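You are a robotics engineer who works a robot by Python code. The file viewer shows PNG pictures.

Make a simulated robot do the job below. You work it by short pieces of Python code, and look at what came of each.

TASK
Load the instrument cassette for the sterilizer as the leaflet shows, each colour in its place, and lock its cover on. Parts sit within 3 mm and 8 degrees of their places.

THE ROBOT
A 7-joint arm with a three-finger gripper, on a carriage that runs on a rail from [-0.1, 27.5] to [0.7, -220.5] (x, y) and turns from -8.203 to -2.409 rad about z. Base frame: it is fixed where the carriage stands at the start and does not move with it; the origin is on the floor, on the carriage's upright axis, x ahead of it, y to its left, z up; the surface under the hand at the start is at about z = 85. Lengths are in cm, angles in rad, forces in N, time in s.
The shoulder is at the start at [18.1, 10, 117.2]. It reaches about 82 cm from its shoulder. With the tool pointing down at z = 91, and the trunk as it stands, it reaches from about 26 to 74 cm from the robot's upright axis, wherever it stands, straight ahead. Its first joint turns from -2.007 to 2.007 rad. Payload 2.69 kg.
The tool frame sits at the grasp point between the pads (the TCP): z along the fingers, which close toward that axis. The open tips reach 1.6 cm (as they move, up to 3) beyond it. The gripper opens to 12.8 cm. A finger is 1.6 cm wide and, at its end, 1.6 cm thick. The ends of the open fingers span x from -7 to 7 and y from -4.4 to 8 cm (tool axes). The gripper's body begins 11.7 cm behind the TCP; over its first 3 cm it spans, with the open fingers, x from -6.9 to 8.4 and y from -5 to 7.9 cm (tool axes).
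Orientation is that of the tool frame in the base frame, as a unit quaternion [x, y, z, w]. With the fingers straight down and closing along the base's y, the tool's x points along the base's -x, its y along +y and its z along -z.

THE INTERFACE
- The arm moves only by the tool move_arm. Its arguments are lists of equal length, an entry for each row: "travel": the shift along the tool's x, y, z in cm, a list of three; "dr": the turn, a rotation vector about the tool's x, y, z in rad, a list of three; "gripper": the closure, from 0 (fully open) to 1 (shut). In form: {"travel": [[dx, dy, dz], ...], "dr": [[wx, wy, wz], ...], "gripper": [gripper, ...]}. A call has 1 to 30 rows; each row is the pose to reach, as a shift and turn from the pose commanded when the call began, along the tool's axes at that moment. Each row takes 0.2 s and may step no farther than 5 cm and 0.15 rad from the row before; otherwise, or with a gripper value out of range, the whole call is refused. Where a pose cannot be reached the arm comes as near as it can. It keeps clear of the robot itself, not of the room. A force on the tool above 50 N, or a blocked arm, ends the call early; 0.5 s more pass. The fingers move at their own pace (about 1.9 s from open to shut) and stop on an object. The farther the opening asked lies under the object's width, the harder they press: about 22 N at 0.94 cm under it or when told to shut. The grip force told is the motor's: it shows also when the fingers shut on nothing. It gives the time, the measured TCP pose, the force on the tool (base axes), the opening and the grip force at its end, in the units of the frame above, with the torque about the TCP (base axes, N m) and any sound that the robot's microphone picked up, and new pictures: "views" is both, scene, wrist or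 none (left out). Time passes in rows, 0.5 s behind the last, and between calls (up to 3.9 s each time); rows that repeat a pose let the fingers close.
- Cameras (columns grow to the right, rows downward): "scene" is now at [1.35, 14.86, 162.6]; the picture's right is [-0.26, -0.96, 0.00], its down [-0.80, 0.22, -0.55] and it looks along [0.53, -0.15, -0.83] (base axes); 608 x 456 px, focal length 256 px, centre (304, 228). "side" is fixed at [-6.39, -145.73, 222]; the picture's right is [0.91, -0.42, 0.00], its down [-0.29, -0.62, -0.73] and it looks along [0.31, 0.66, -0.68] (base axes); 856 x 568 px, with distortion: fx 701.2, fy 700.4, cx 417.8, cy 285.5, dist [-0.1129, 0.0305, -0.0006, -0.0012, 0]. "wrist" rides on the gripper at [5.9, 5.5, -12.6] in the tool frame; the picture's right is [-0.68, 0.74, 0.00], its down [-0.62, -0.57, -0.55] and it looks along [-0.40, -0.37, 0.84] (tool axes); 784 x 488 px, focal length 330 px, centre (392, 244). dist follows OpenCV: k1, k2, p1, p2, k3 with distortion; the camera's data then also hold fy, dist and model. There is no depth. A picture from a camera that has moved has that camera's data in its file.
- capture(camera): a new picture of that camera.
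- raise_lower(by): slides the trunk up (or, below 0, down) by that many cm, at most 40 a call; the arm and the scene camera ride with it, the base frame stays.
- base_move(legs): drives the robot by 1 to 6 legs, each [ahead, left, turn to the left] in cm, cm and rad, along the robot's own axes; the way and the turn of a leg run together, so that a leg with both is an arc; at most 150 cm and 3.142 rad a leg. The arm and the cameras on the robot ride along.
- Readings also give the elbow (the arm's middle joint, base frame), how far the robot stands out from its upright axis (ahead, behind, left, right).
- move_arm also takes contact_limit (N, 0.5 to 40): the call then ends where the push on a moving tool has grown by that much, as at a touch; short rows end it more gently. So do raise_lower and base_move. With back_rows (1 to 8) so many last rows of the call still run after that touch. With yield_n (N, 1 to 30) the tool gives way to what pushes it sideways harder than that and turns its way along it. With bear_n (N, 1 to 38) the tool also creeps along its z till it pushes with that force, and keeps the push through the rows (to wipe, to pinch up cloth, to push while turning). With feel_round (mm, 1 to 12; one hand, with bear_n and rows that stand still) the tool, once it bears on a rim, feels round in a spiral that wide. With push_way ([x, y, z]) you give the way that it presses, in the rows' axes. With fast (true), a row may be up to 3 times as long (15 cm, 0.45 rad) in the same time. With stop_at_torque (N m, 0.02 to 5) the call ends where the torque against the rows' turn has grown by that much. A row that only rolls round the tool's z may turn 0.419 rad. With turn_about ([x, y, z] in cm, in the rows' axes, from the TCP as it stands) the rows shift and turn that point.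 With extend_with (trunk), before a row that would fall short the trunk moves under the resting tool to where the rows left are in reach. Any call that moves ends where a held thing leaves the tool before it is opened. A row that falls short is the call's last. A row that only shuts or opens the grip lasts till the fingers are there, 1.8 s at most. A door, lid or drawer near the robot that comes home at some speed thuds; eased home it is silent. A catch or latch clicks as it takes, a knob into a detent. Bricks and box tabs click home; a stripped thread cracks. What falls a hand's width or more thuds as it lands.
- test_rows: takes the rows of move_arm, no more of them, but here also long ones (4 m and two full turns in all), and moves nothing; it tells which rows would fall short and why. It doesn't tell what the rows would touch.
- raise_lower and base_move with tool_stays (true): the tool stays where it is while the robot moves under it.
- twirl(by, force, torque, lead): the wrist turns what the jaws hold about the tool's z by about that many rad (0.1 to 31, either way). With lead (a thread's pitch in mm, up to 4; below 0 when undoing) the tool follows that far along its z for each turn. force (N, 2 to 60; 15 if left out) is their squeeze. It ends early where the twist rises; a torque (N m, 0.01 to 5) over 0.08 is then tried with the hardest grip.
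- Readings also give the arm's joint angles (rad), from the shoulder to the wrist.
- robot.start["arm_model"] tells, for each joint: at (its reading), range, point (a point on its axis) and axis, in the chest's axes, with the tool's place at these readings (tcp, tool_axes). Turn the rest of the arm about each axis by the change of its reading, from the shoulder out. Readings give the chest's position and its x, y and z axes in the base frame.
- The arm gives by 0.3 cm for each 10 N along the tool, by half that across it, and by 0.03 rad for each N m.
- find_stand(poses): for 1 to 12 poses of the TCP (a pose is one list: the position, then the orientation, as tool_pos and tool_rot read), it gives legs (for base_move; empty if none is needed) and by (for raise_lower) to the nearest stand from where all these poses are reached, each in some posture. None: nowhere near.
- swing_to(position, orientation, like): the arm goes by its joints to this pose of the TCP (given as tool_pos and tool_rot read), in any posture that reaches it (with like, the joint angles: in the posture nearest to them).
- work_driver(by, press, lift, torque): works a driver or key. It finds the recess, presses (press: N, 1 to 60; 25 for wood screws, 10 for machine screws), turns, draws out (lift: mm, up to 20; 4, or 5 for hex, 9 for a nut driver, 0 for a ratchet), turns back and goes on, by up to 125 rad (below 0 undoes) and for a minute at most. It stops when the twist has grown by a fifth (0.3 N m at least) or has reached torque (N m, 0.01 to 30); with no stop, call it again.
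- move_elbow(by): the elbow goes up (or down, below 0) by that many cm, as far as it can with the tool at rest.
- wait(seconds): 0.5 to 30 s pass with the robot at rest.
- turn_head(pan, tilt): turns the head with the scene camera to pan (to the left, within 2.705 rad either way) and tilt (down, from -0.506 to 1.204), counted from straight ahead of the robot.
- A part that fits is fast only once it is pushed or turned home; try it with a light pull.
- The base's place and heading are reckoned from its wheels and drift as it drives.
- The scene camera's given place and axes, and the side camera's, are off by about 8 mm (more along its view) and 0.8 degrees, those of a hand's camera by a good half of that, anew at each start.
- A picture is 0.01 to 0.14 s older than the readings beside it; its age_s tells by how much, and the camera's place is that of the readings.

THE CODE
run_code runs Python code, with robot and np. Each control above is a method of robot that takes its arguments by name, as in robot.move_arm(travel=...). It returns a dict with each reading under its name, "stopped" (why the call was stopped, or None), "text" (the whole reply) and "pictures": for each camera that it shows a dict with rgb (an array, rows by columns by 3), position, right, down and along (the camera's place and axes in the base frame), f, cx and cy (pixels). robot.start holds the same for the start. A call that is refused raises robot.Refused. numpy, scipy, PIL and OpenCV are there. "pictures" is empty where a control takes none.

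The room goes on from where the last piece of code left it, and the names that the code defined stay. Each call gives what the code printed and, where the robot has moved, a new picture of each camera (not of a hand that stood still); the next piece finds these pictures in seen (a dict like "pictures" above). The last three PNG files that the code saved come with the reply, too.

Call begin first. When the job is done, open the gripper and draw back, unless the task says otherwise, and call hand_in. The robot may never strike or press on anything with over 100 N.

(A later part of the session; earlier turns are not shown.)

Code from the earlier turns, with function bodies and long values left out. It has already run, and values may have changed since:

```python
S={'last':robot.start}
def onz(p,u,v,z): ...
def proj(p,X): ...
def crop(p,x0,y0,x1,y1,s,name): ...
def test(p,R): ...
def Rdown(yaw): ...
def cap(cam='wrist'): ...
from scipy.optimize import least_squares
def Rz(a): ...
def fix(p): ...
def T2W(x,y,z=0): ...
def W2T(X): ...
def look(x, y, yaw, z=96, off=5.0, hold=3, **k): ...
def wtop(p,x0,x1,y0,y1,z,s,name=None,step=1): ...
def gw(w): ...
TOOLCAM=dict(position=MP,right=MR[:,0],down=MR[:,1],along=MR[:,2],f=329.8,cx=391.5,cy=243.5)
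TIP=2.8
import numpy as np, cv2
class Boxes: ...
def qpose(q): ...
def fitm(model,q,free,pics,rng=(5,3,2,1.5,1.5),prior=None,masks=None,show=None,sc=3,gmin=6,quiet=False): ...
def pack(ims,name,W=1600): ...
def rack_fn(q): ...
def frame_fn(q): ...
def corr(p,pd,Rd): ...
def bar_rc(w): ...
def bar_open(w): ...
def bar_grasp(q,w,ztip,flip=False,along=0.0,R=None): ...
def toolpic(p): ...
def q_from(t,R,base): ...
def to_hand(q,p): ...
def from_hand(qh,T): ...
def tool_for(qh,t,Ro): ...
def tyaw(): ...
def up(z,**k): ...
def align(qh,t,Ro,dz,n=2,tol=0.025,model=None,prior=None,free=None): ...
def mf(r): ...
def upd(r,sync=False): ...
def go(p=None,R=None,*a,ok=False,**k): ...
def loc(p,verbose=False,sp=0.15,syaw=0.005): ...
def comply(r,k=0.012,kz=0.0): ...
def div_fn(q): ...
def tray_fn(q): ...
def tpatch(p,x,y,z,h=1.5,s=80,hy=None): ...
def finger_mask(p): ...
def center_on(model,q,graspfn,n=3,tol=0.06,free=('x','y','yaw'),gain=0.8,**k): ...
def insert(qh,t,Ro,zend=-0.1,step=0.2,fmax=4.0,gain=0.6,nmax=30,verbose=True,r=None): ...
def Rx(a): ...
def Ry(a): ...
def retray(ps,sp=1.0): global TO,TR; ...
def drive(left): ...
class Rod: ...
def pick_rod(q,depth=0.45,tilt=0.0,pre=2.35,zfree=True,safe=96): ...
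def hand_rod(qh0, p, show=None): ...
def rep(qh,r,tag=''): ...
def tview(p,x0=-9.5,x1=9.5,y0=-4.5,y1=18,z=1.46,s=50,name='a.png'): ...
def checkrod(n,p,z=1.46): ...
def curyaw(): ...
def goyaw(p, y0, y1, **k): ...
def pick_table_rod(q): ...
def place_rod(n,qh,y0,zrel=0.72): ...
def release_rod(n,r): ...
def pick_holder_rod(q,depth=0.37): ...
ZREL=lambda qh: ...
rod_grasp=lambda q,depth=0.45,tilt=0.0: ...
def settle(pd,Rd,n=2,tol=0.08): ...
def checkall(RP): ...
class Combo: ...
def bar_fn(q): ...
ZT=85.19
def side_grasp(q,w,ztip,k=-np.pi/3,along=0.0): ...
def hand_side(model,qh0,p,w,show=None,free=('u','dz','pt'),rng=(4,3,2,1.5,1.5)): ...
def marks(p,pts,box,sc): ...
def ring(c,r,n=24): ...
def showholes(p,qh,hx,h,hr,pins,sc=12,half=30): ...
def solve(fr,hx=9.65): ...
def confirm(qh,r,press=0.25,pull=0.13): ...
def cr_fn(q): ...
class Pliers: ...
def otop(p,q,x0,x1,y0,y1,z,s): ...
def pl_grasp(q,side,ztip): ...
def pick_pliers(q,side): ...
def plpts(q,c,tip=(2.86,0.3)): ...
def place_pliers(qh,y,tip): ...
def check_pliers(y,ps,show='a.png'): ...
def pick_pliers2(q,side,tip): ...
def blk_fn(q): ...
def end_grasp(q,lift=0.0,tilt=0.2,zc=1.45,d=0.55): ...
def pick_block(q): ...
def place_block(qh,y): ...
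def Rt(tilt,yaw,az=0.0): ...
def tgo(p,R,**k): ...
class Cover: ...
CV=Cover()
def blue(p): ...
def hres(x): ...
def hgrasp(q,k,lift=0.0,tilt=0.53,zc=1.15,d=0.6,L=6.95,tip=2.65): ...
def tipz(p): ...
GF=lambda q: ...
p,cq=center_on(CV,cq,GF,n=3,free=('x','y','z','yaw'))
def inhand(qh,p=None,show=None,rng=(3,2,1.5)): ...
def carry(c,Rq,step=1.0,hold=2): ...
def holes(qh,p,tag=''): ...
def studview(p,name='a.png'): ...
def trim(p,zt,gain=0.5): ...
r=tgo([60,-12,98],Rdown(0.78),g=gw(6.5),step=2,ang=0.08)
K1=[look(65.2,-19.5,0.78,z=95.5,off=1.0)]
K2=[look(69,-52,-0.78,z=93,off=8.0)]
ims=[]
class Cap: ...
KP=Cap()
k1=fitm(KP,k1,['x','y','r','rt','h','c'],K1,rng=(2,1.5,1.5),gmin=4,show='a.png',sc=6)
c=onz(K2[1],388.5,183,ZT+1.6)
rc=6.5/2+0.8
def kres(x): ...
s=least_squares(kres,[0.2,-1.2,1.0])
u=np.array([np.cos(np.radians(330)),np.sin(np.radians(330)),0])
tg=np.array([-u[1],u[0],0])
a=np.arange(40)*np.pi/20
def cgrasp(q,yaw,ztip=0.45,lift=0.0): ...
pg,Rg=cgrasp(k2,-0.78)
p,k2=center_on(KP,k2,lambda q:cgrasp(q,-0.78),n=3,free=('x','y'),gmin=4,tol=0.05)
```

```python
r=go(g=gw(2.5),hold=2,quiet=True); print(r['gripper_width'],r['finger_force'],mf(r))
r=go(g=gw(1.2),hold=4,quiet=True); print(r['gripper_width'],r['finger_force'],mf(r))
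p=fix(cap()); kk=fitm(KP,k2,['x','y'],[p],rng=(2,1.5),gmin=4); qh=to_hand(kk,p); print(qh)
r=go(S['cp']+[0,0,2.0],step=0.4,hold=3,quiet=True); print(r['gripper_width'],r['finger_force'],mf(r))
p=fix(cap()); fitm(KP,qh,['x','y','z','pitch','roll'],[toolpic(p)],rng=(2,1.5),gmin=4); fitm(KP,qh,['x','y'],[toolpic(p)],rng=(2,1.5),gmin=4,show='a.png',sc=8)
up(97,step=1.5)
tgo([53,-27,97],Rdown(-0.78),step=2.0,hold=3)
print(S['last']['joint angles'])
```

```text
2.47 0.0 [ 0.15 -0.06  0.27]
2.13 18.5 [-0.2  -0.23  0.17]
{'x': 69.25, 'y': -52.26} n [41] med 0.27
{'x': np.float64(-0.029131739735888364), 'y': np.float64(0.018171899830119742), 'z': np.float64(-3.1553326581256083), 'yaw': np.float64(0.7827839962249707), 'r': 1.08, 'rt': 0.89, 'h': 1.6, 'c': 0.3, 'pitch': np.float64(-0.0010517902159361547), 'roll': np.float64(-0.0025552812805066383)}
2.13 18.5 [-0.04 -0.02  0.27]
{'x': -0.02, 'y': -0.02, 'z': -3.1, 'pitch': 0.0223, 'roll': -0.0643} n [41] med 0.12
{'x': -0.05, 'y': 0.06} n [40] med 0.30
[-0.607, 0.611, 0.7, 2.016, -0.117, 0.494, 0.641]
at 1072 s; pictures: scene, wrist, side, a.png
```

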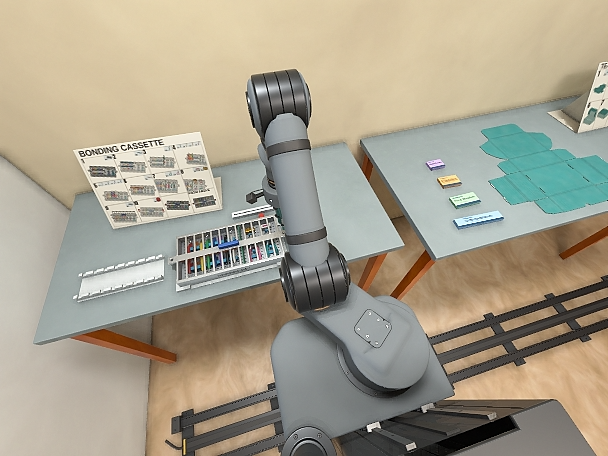

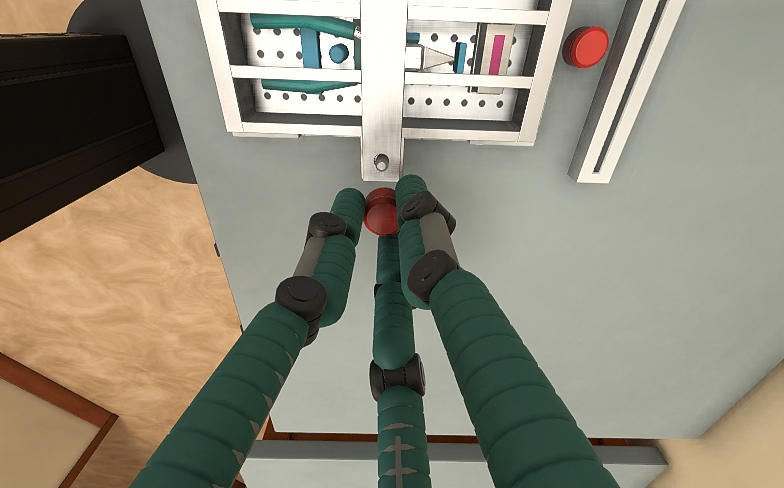

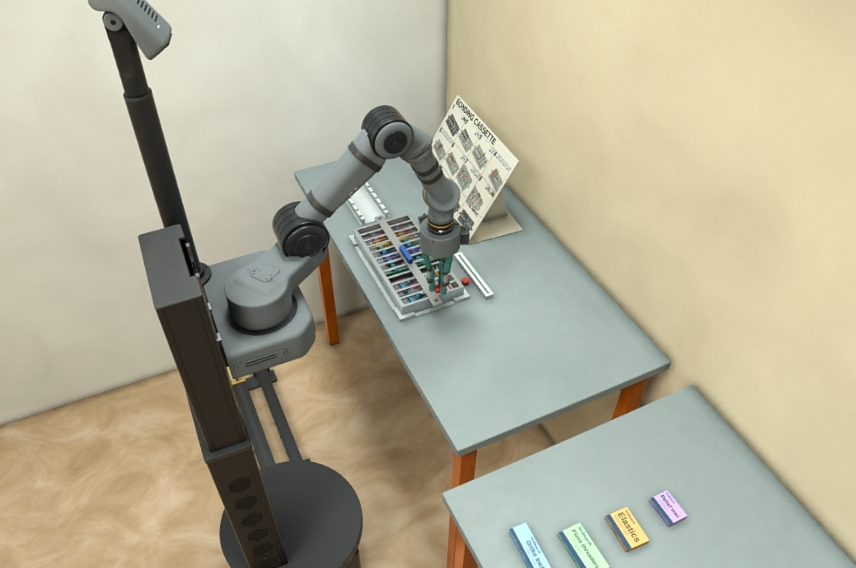

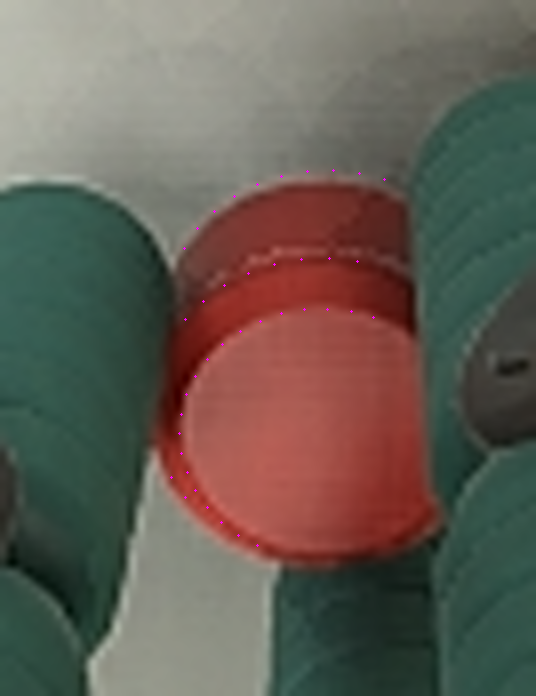

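```python
qh.update(x=-0.01,y=0.01,pitch=0.0,roll=0.0)
def coverfit(p,quiet=True):
    c=T2W(0,0,3.92); q=fitm(CV,dict(cq,x=c[0],y=c[1],z=c[2],yaw=tyaw()+np.pi/2,pitch=0,roll=0),['x','y','z','yaw'],[p],rng=(3,2,1.5),quiet=quiet); return q
def studpic(p,sg,off=(0,0),sc=12,n=22):
    a=np.arange(24)*np.pi/12; u,v=proj(p,T2W(0,sg*19.55,4.5)).astype(int)
    pts=[(np.array([T2W(off[0]+r_*np.cos(b),off[1]+sg*19.55+r_*np.sin(b),z) for b in a]),c) for z,r_,c in((3.92,.46,(255,255,0)),(4.82,.39,(255,0,255)),(4.95,.27,(0,255,0)))]
    box=(u-n,max(v-n,0),u+n,v+n); return [marks(p,pts,box,sc),marks(p,[],box,sc)]
ims=[]
for dy in (None,-1.5):
    if dy is not None:
        st=T2W(0,-19.55,3.92); pd,Rd=tool_for(qh,st+[0,dy,1.8],Rz(qh['yaw']-0.78)); tgo(pd,Rd,step=0.7,hold=3,contact_limit=3)
    p=loc2(cap(),True); q=coverfit(p,False); tt,R=qpose(q); print('cover hole in tray frame',W2T(tt+R@[-19.586,0,0]))
    ims+=studpic(p,-1)
pack(ims,'a.png',W=1100)
```

```text
loc n 15 d [-0.06  0.03 -0.  ] [ 0.01  0.37 -1.24] rms 0.27
{'x': 52.65, 'y': -6.37, 'z': 89.29, 'yaw': 1.5732} n [141] med 0.17
cover hole in tray frame [ -0.06 -19.57   3.86]
loc n 14 d [-0.04  0.07 -0.01] [ 0.16  0.23 -0.91] rms 0.22
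{'x': 52.66, 'y': -6.36, 'z': 89.32, 'yaw': 1.5729} n [118] med 0.16
cover hole in tray frame [ -0.06 -19.57   3.89]
at 1074 s; pictures: scene, wrist, side, a.png
```

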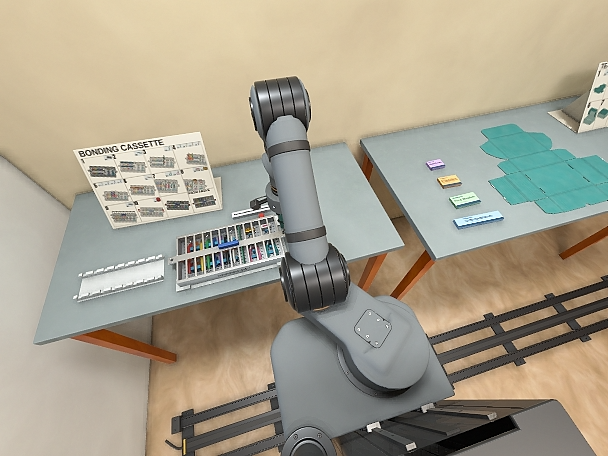

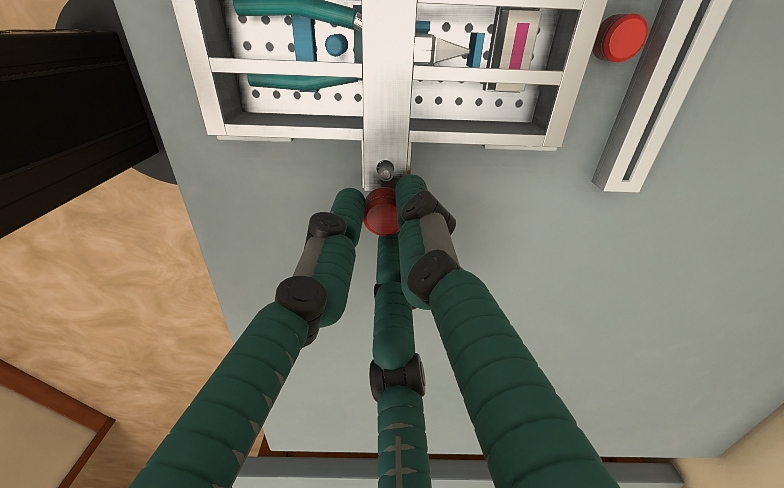

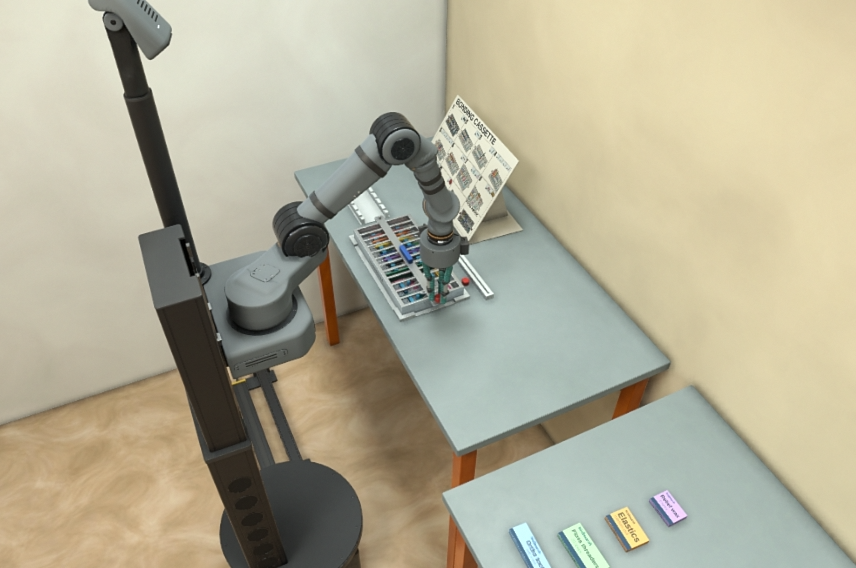

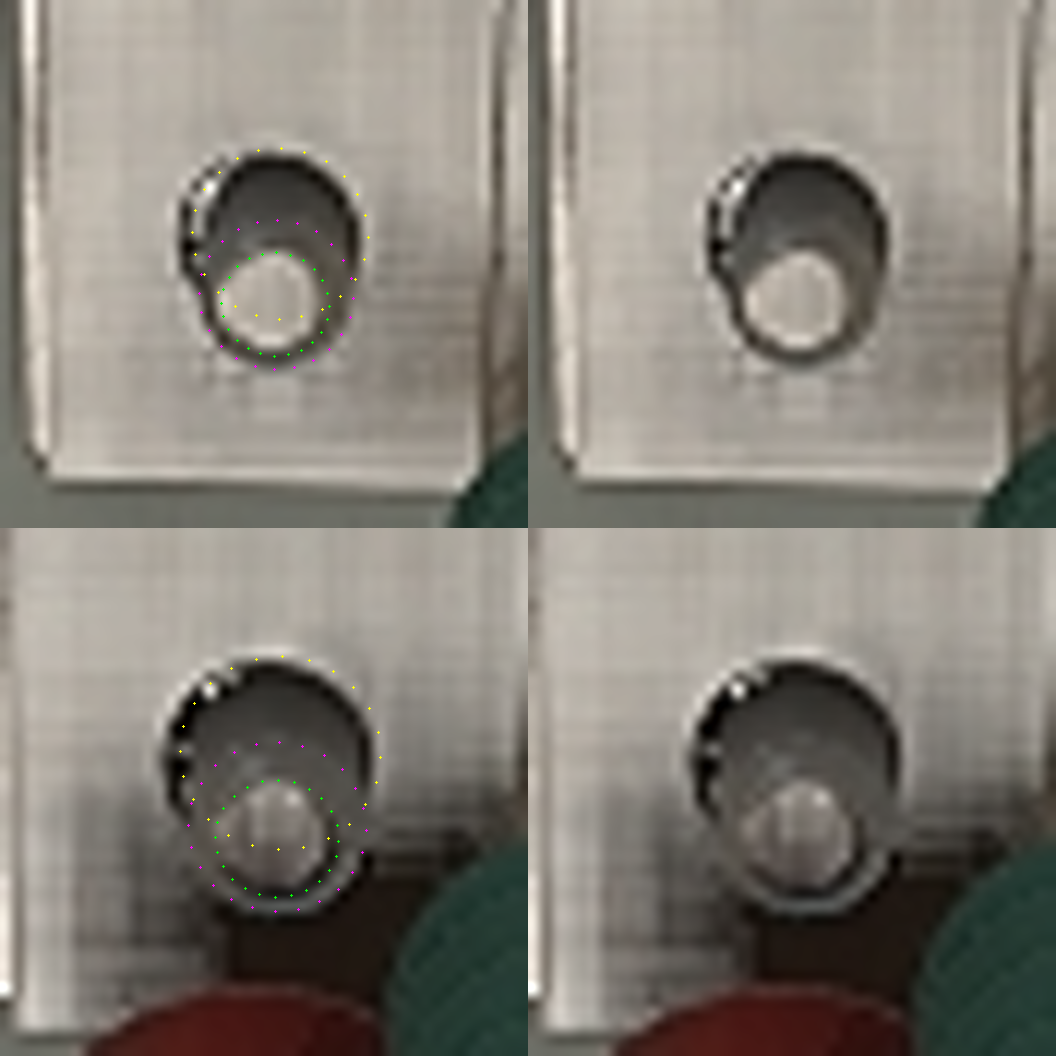

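```python
loc1=loc; loc=loc2
def capstep(qh,sg,Ro,zend=3.6,fmax=6.0,step=0.1,nmax=30,locf=None,stop_heard=True):
    locf=locf or loc2; r=S['last']; p=locf(cap())
    for i in range(nmax):
        o=W2T(qpose(from_hand(qh,p['T']))[0]); e=np.array([0,sg*19.55])-o[:2]; F=mf(r)
        lat=np.r_[e*0.5*(np.abs(e)>0.02),0] if (np.hypot(*F[:2])<1.3 and 'ob' in p) else comply(r)
        r=go(S['cp']+np.clip(lat,-.08,.08)+[0,0,-step],hold=4,quiet=True); p=locf(cap()); o=W2T(qpose(from_hand(qh,p['T']))[0]); F=mf(r)
        h=[l for l in r['text'].split('\n') if 'heard' in l]
        print('cap',o-[0,sg*19.55,0],'F',F,'w',r['gripper_width'],'n',len(p['ob'][0]) if 'ob' in p else 0,h)
        if F[2]>fmax or o[2]<zend or (h and stop_heard): break
    return r,p
Ro=Rz(qh['yaw']-0.78); st=T2W(0,-19.55,3.9)
pd,Rd=tool_for(qh,st+[0,0,1.75],Ro); tgo(pd,Rd,step=0.5,hold=3)
p,qh=align(qh,st,Ro,1.45,n=2)
r,p=capstep(qh,-1,Ro,fmax=3.0)
crop(p,320,130,450,260,6,'a.png');
```

```text
align err [ 0.02  0.02 -0.18] mrad [-3.9  -1.24  2.82] dots 15
align err [ 0.01  0.05 -0.06] mrad [ 6.92  4.2  -4.84] dots 12
align err [-0.01 -0.05  0.04] mrad [-3.84 -1.01  3.42] dots 16
cap [0.02 0.08 5.21] F [0.11 0.47 0.23] w 2.13 n 15 []
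cap [-0.01 -0.01  5.1 ] F [0.32 0.11 0.26] w 2.13 n 14 []
cap [-0.01 -0.01  5.1 ] F [ 0.05 -0.28  0.03] w 2.13 n 14 []
cap [-0.01 -0.01  5.  ] F [ 0.11  0.09 -0.05] w 2.13 n 14 []
cap [-0.01  0.01  4.85] F [0.2  0.37 0.14] w 2.13 n 14 []
cap [-0.01  0.02  4.75] F [ 0.46  0.27 -0.31] w 2.13 n 14 []
cap [-0.01  0.02  4.65] F [-0.08 -0.17 -0.07] w 2.13 n 14 []
cap [-0.    0.01  4.53] F [-0.26  0.1  -0.22] w 2.13 n 13 []
cap [-0.    0.02  4.44] F [ 0.05  0.01 -0.31] w 2.13 n 13 []
cap [-0.    0.02  4.44] F [-0.13 -0.05 -0.07] w 2.13 n 13 []
cap [-0.    0.02  4.34] F [-0.2   0.03 -0.07] w 2.13 n 13 []
cap [-0.01  0.02  4.18] F [ 0.31 -0.11 -0.03] w 2.13 n 13 []
cap [-0.01  0.02  4.11] F [-0.06 -0.02  0.97] w 2.13 n 13 []
cap [-0.02  0.02  4.1 ] F [0.04 0.07 2.44] w 2.13 n 13 []
cap [-0.    0.02  4.11] F [-1.24  0.36  5.67] w 2.13 n 13 []
at 1094 s; pictures: scene, wrist, side, a.png
```

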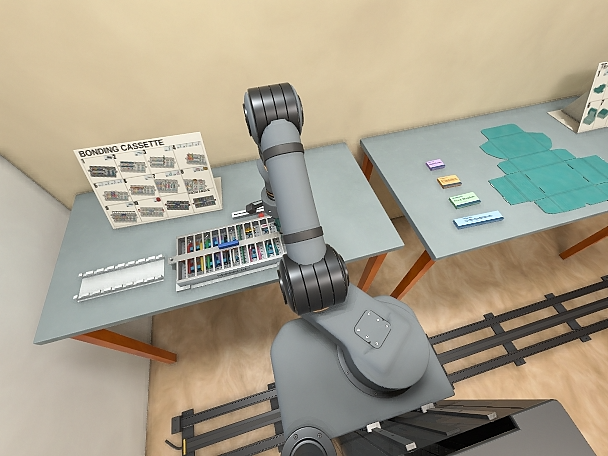

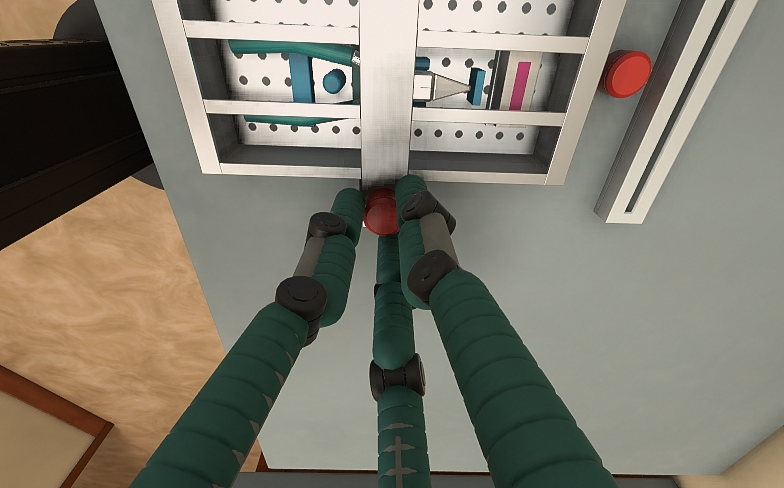

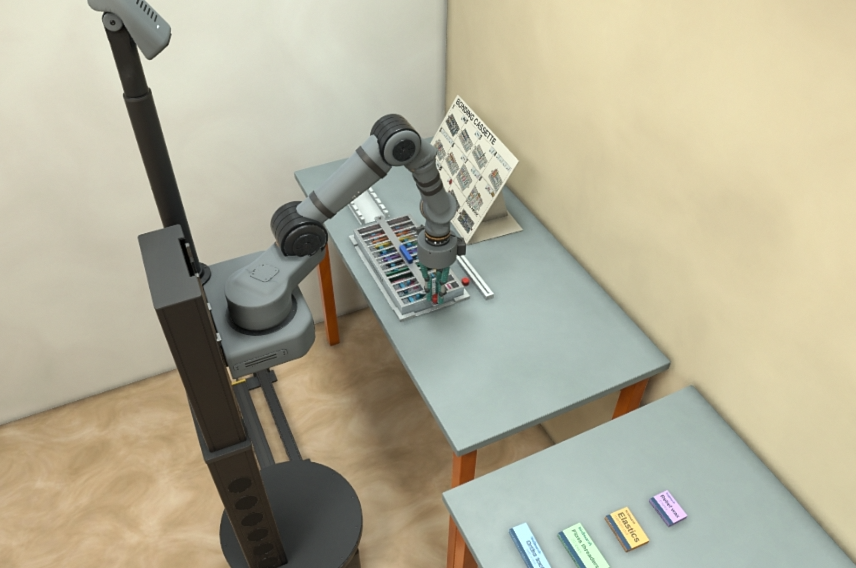

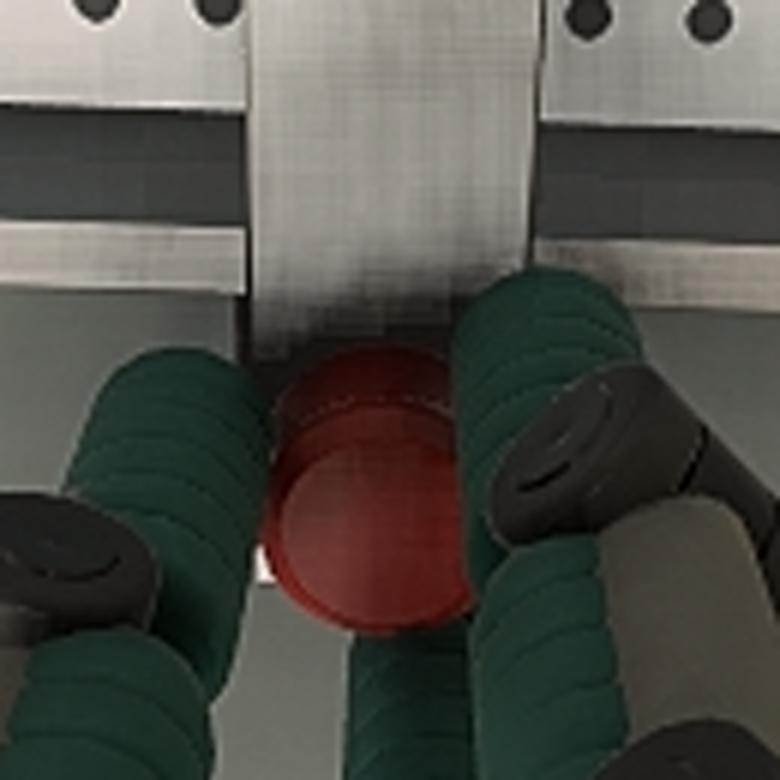

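```python
r,p=capstep(qh,-1,Ro,fmax=17.0,step=0.08,nmax=8)
q=fitm(KP,qh,['x','y','z'],[toolpic(p)],rng=(2,1.5),gmin=4)
crop(p,320,130,450,260,6,'a.png');
```

```text
cap [0.01 0.02 4.11] F [-1.49  0.33  7.89] w 2.13 n 13 []
cap [0.02 0.02 4.11] F [-1.54  0.38  7.71] w 2.13 n 13 []
  >> heard: snap
cap [0.02 0.03 4.1 ] F [-0.51  2.14 12.68] w 2.13 n 14 ['heard: snap']
{'x': 0.0, 'y': -0.04, 'z': -3.28} n [40] med 0.18
at 1097 s; pictures: scene, wrist, side, a.png
```

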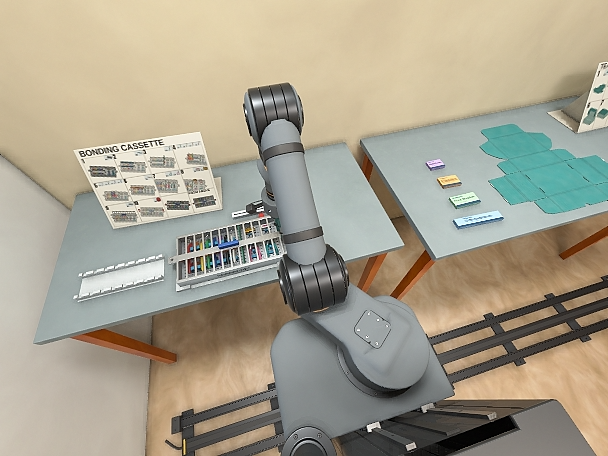

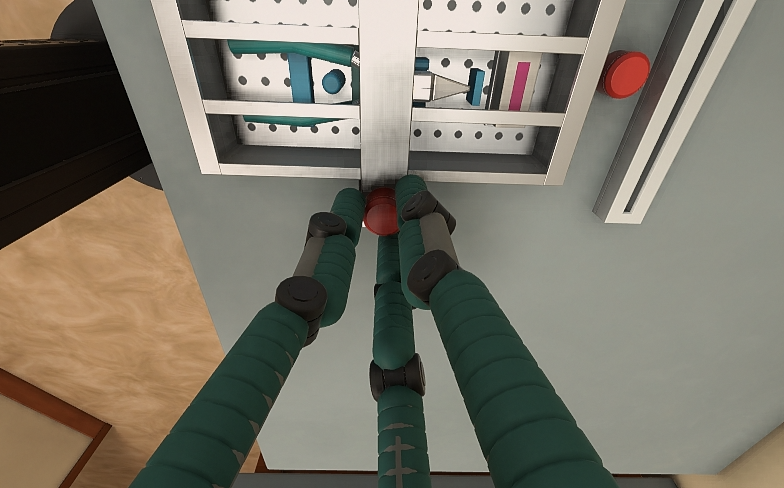

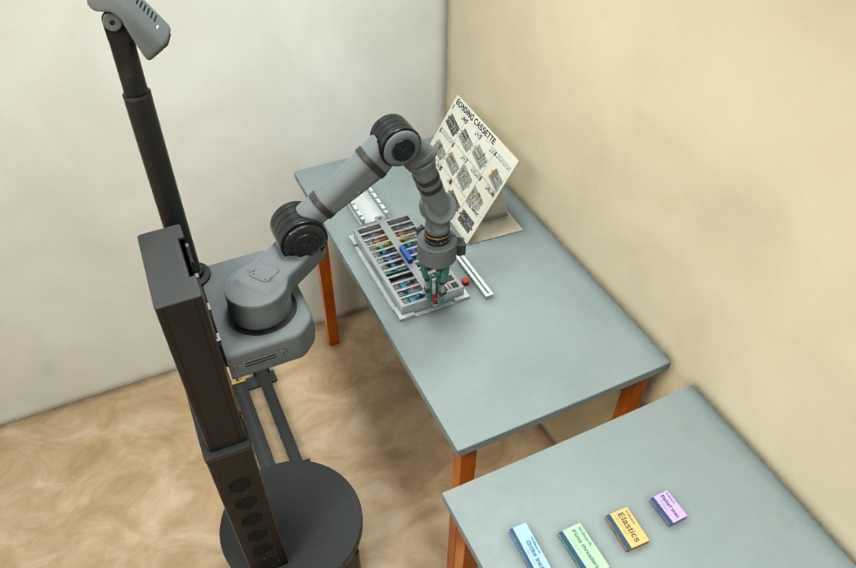

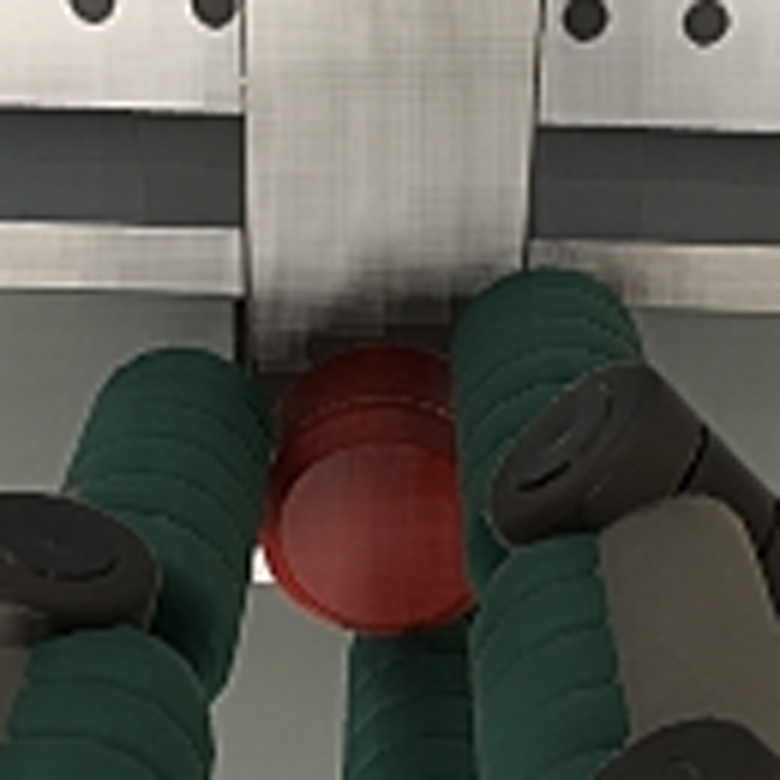

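```python
def pulltest(qh,sg,target=-1.8):
    r=S['last']; n=0
    for i in range(9):
        F=mf(r); dz=0.2 if F[2]>8 else 0.08
        r=go(S['cp']+comply(r)*0.5+[0,0,dz],hold=4,quiet=True); p=loc2(cap()); o=W2T(qpose(from_hand(qh,p['T']))[0]); F=mf(r); print('pull',o-[0,sg*19.55,0],F)
        if F[2]<target or (i>5 and F[2]>-0.8 and o[2]>4.3): break
    r=go(S['cp']+[0,0,-0.12],hold=4,quiet=True); print(mf(r)); return r
r=pulltest(qh,-1)
r=go(g=gw(3.3),hold=5,quiet=True); print(r['gripper_width'],mf(r))
r=go(S['cp']+[0,0,2.5],step=0.5,hold=3,quiet=True); p=loc2(cap()); c=T2W(0,-19.55,3.92)
q=fitm(KP,dict(k2,x=c[0],y=c[1],z=c[2]),['x','y','z'],[p],rng=(2,1.5),gmin=4,show='a.png',sc=8); print(W2T(qpose(q)[0]))
up(97,step=1.5)
```

```text
pull [0.02 0.04 4.11] [-0.06  1.92  7.49]
pull [0.02 0.04 4.11] [-0.04  2.2   4.99]
pull [0.02 0.04 4.11] [0.   0.17 2.19]
pull [0.01 0.03 4.09] [-0.22 -0.05  0.24]
pull [0.01 0.03 4.09] [-0.58 -0.35 -3.1 ]
[-0.6  -0.12 -0.51]
3.24 [-0.21 -0.02 -0.19]
{'x': 52.77, 'y': -25.88, 'z': 89.56} n [70] med 0.13
[  0.01 -19.49   4.13]
at 1108 s; pictures: scene, wrist, side, a.png
```

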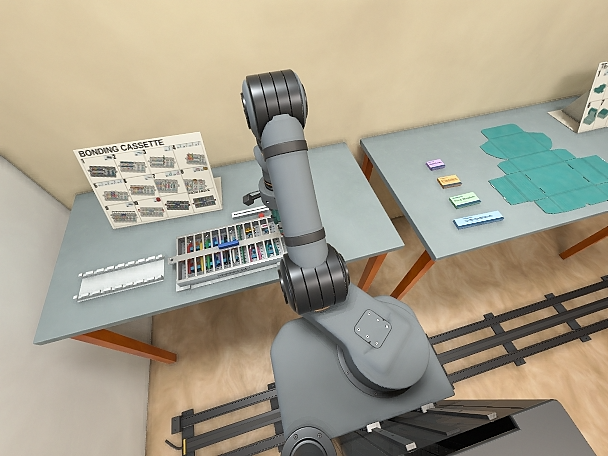

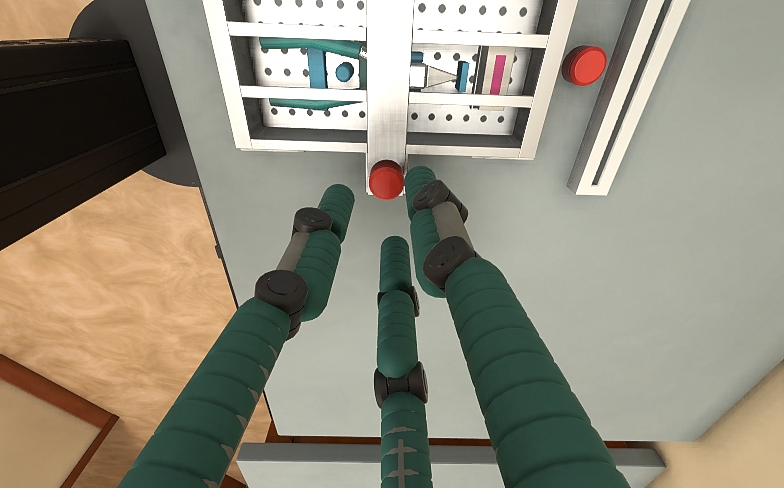

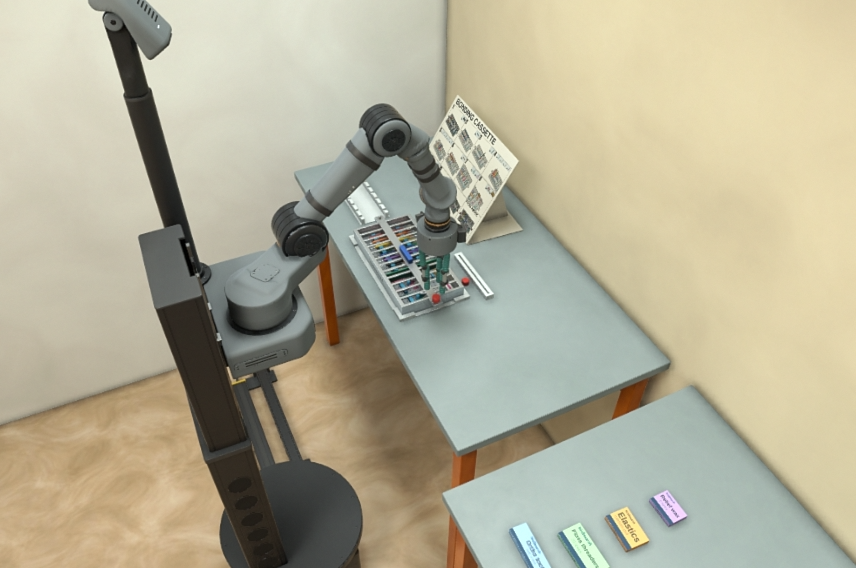

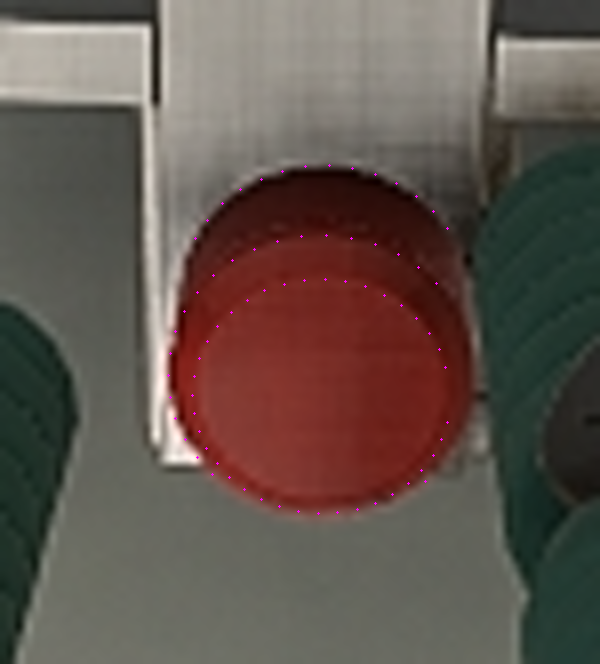

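```python
YW=-np.pi/6
tgo([62,-20,96],Rdown(YW),step=2,ang=0.1)
K1b=[]
for x,y in ((62.5,-20),(68,-20),(65.2,-21)):
    tgo([x,y,94],Rdown(YW),step=1.5,hold=3); K1b.append(loc2(cap(),True))
SB=Boxes(lambda q:[([-q['w']/2,-q['L']/2,0],[q['w']/2,q['L']/2,q['h']])],0.3)
sq=fitm(SB,dict(x=68.4,y=-18.2,z=ZT,yaw=0,w=2.5,L=20,h=1.3),['x','y','yaw','w','h'],K1b,rng=(4,3,2,1.5),show='b.png',sc=2)
print('stand near face',sq['x']-sq['w']/2)
k1=fitm(KP,k1,['x','y','z'],K1b,rng=(2,1.5),gmin=4)
for p in K1b: q=coverfit(p); tt,R=qpose(q); print('cover edge',tt+R@[-13,-9.3,0])
pack([crop(p,290,60,490,240,4,'a.png') for p in K1b[:2]],'a.png')
```

```text
loc n 28 d [ 0.01  0.05 -0.04] [0.52 1.84 0.13] rms 0.33
loc n 16 d [-0.03  0.05 -0.01] [ 0.82  0.49 -0.03] rms 0.38
loc n 16 d [0.05 0.14 0.01] [0.36 0.17 0.  ] rms 0.32
{'x': 68.29, 'y': -18.12, 'yaw': 0.0038, 'w': 2.4, 'h': 1.37} n [115, 149, 100] med 0.22
stand near face 67.08356081646168
{'x': 65.08, 'y': -19.53, 'z': 85.04} n [40, 95, 95] med 0.13
cover edge [ 61.95 -19.35  89.3 ]
cover edge [ 61.93 -19.37  89.32]
cover edge [ 61.95 -19.35  89.33]
at 1113 s; pictures: scene, wrist, side, b.png, a.png
```

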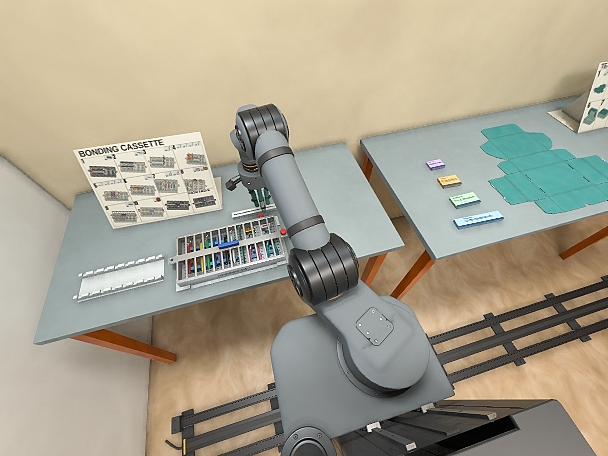

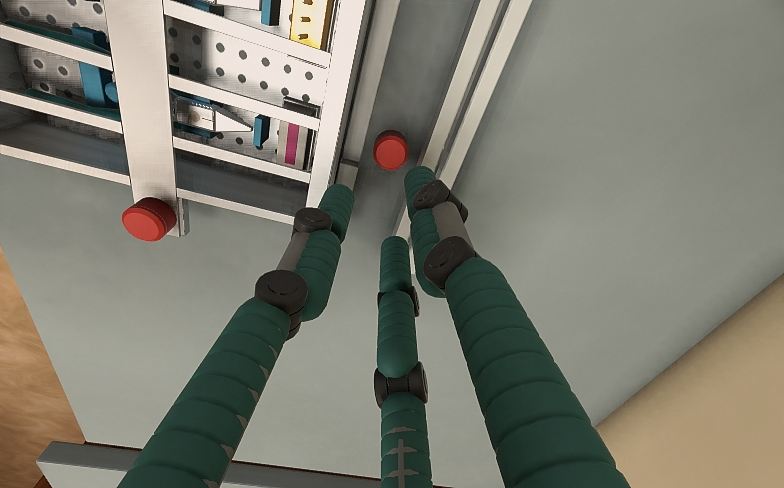

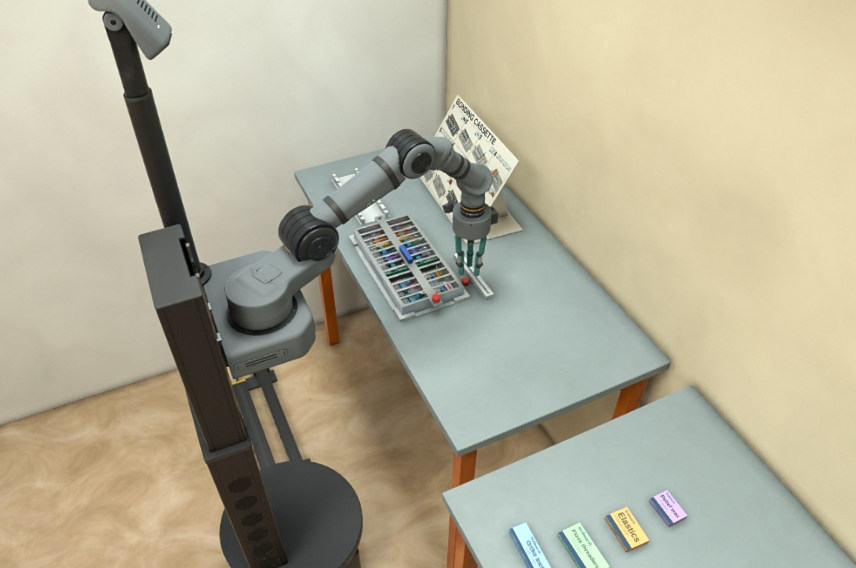

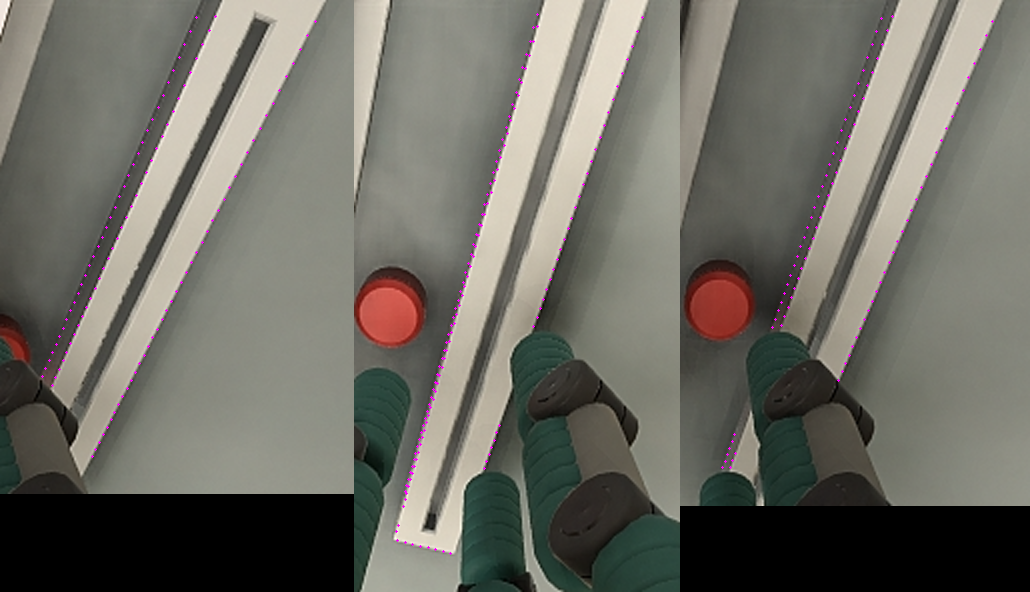

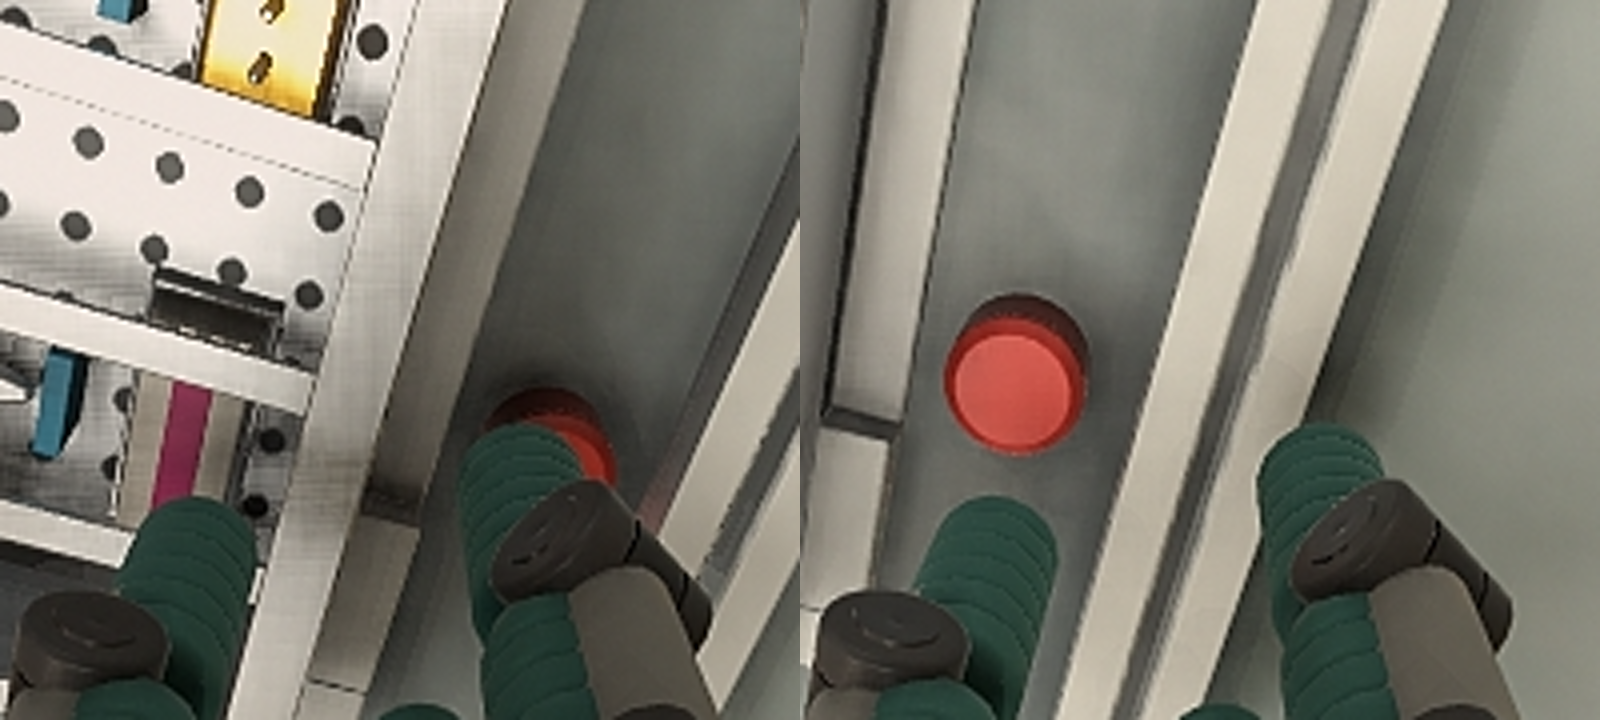

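```python
TH=0.2
def tgrasp(q,back=0.0,shift=0.15,h0=0.56):
    R=Ry(TH)@Rdown(YW); z=R[:,2]; c=np.array([q['x']-shift,q['y'],q['z']+0.85]); tipc=c+z*(0.85-h0)/np.cos(TH)
    return tipc-z*(TIP+back),R
k1['z']=85.06
pg,Rg=tgrasp(k1); print(pg,Rg[:,2],test(pg,Rg))
tgo(tgrasp(k1,5.0)[0],Rg,g=gw(2.58),step=1.0,ang=0.06,hold=3)
r=tgo(tgrasp(k1,2.2)[0],Rg,step=0.4,hold=3,contact_limit=2.5); print(r['gripper_width'],mf(r))
p,k1=center_on(KP,k1,lambda q:tgrasp(q,2.0),n=3,free=('x','y'),gmin=4,tol=0.04,gain=0.6)
fitm(KP,k1,['x','y'],[p],rng=(2,1.5),gmin=4,show='b.png',sc=8)
q=loc2(p,True); print(q['T'][0]-tgrasp(dict(k1,x=65.08,y=-19.53),2.0)[0])
crop(p,290,100,490,280,5,'a.png');
```

```text
[ 65.43 -19.53  88.36] [-0.2   0.   -0.98] every row is in reach
2.57 [ 0.02 -0.56  0.15]
centre err [ 0.12  0.09 -0.08] mrad [-1.46  2.78  2.23]
centre err [-0.01 -0.01 -0.1 ] mrad [-1.3   1.07  1.68]
{'x': 65.11, 'y': -19.52} n [50] med 0.23
loc n 23 d [0.   0.06 0.03] [-0.36 -0.49  0.55] rms 0.23
[0.05 0.06 0.13]
at 1118 s; pictures: scene, wrist, side, b.png, a.png
```

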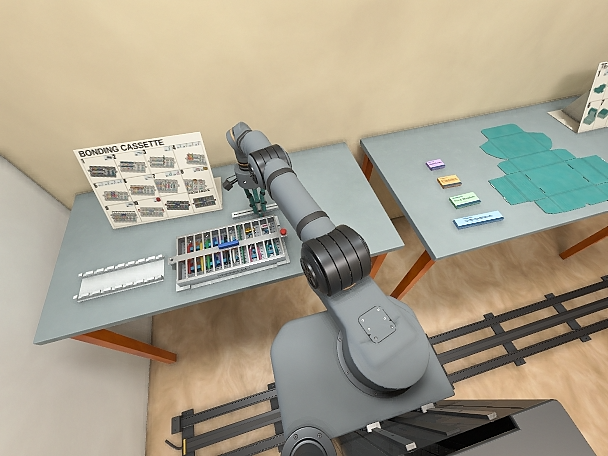

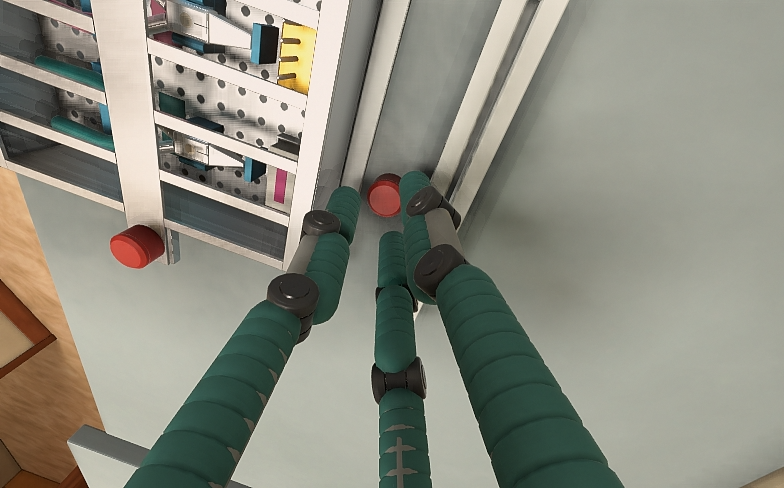

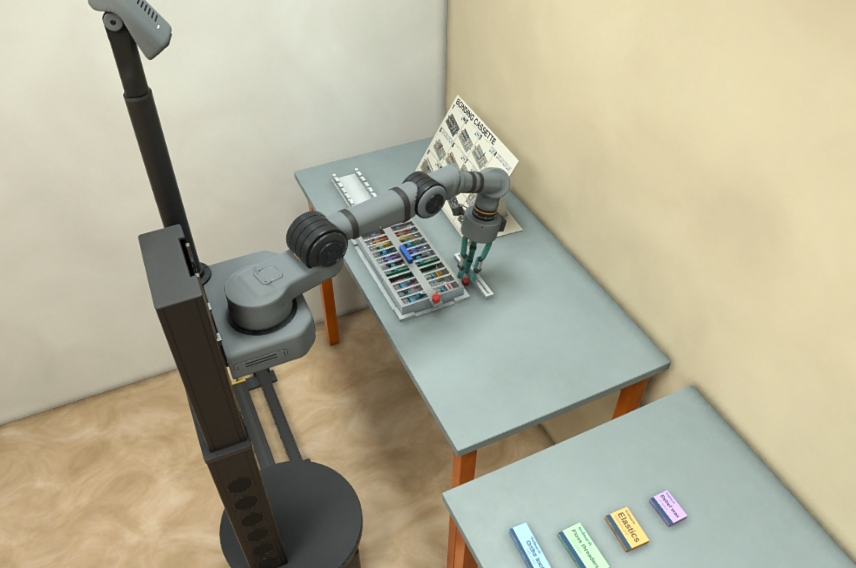

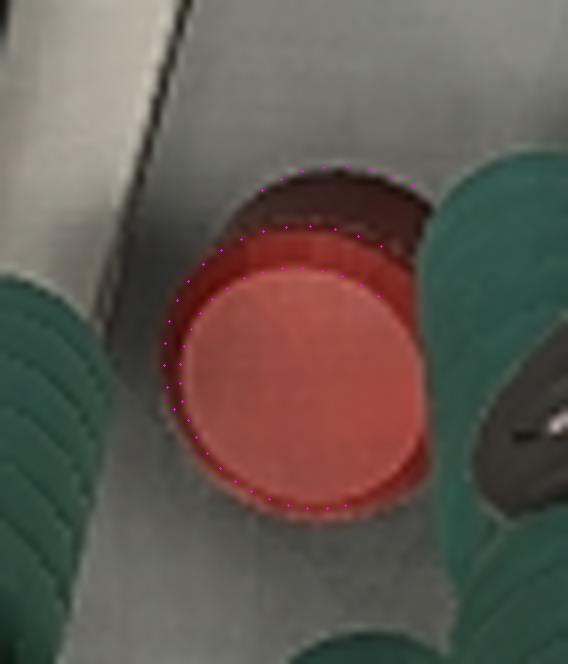

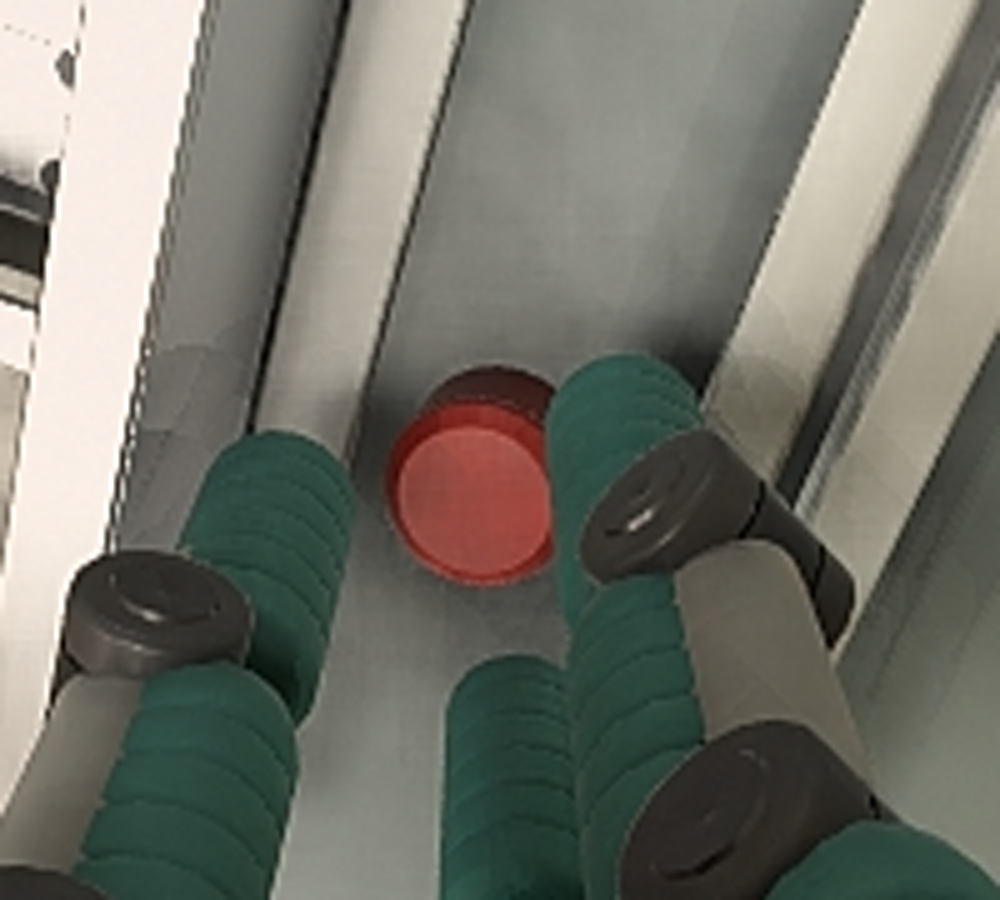

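```python
kn=dict(k1,x=65.08,y=-19.53)
for back in (1.7,1.4,1.1,0.8,0.55,0.3,0.1,0.0):
    p=loc2(cap()); z=Rg[:,2]; e=tgrasp(kn,back)[0]-p['T'][0]; ax=e@z; lat=e-ax*z
    r=go(S['cp']+z*np.clip(ax,0,0.4)+lat*0.5*(np.abs(lat)>0.03),step=0.15,hold=4,quiet=True); F=mf(r)
    p=loc2(cap()); print(back,'err',p['T'][0]-tgrasp(kn,back)[0],'F',F,len(p['ob'][0]) if 'ob' in p else 0)
    if np.linalg.norm(F)>1.6: break
fitm(KP,kn,['x','y'],[p],rng=(2,1.5),gmin=4)
crop(p,290,100,490,280,5,'a.png');
```

```text
1.7 err [0.05 0.07 0.03] F [-0.43 -0.48  0.06] 23
1.4 err [-0.03  0.01 -0.02] F [0.01 0.29 0.34] 19
1.1 err [-0.06  0.04  0.17] F [-0.24 -0.37  0.1 ] 22
0.8 err [ 0.12  0.   -0.04] F [-0.22 -0.03  0.06] 21
0.55 err [-0.04  0.03  0.04] F [-0.09  0.04 -0.13] 18
0.3 err [0.02 0.05 0.04] F [0.01 0.3  0.37] 18
0.1 err [ 0.05  0.09 -0.  ] F [ 0.17  0.26 -0.22] 17
0.0 err [ 0.04 -0.02 -0.01] F [-0.32 -0.14  1.57] 19
{'x': 65.15, 'y': -19.45} n [46] med 0.23
at 1128 s; pictures: scene, wrist, side, a.png
```

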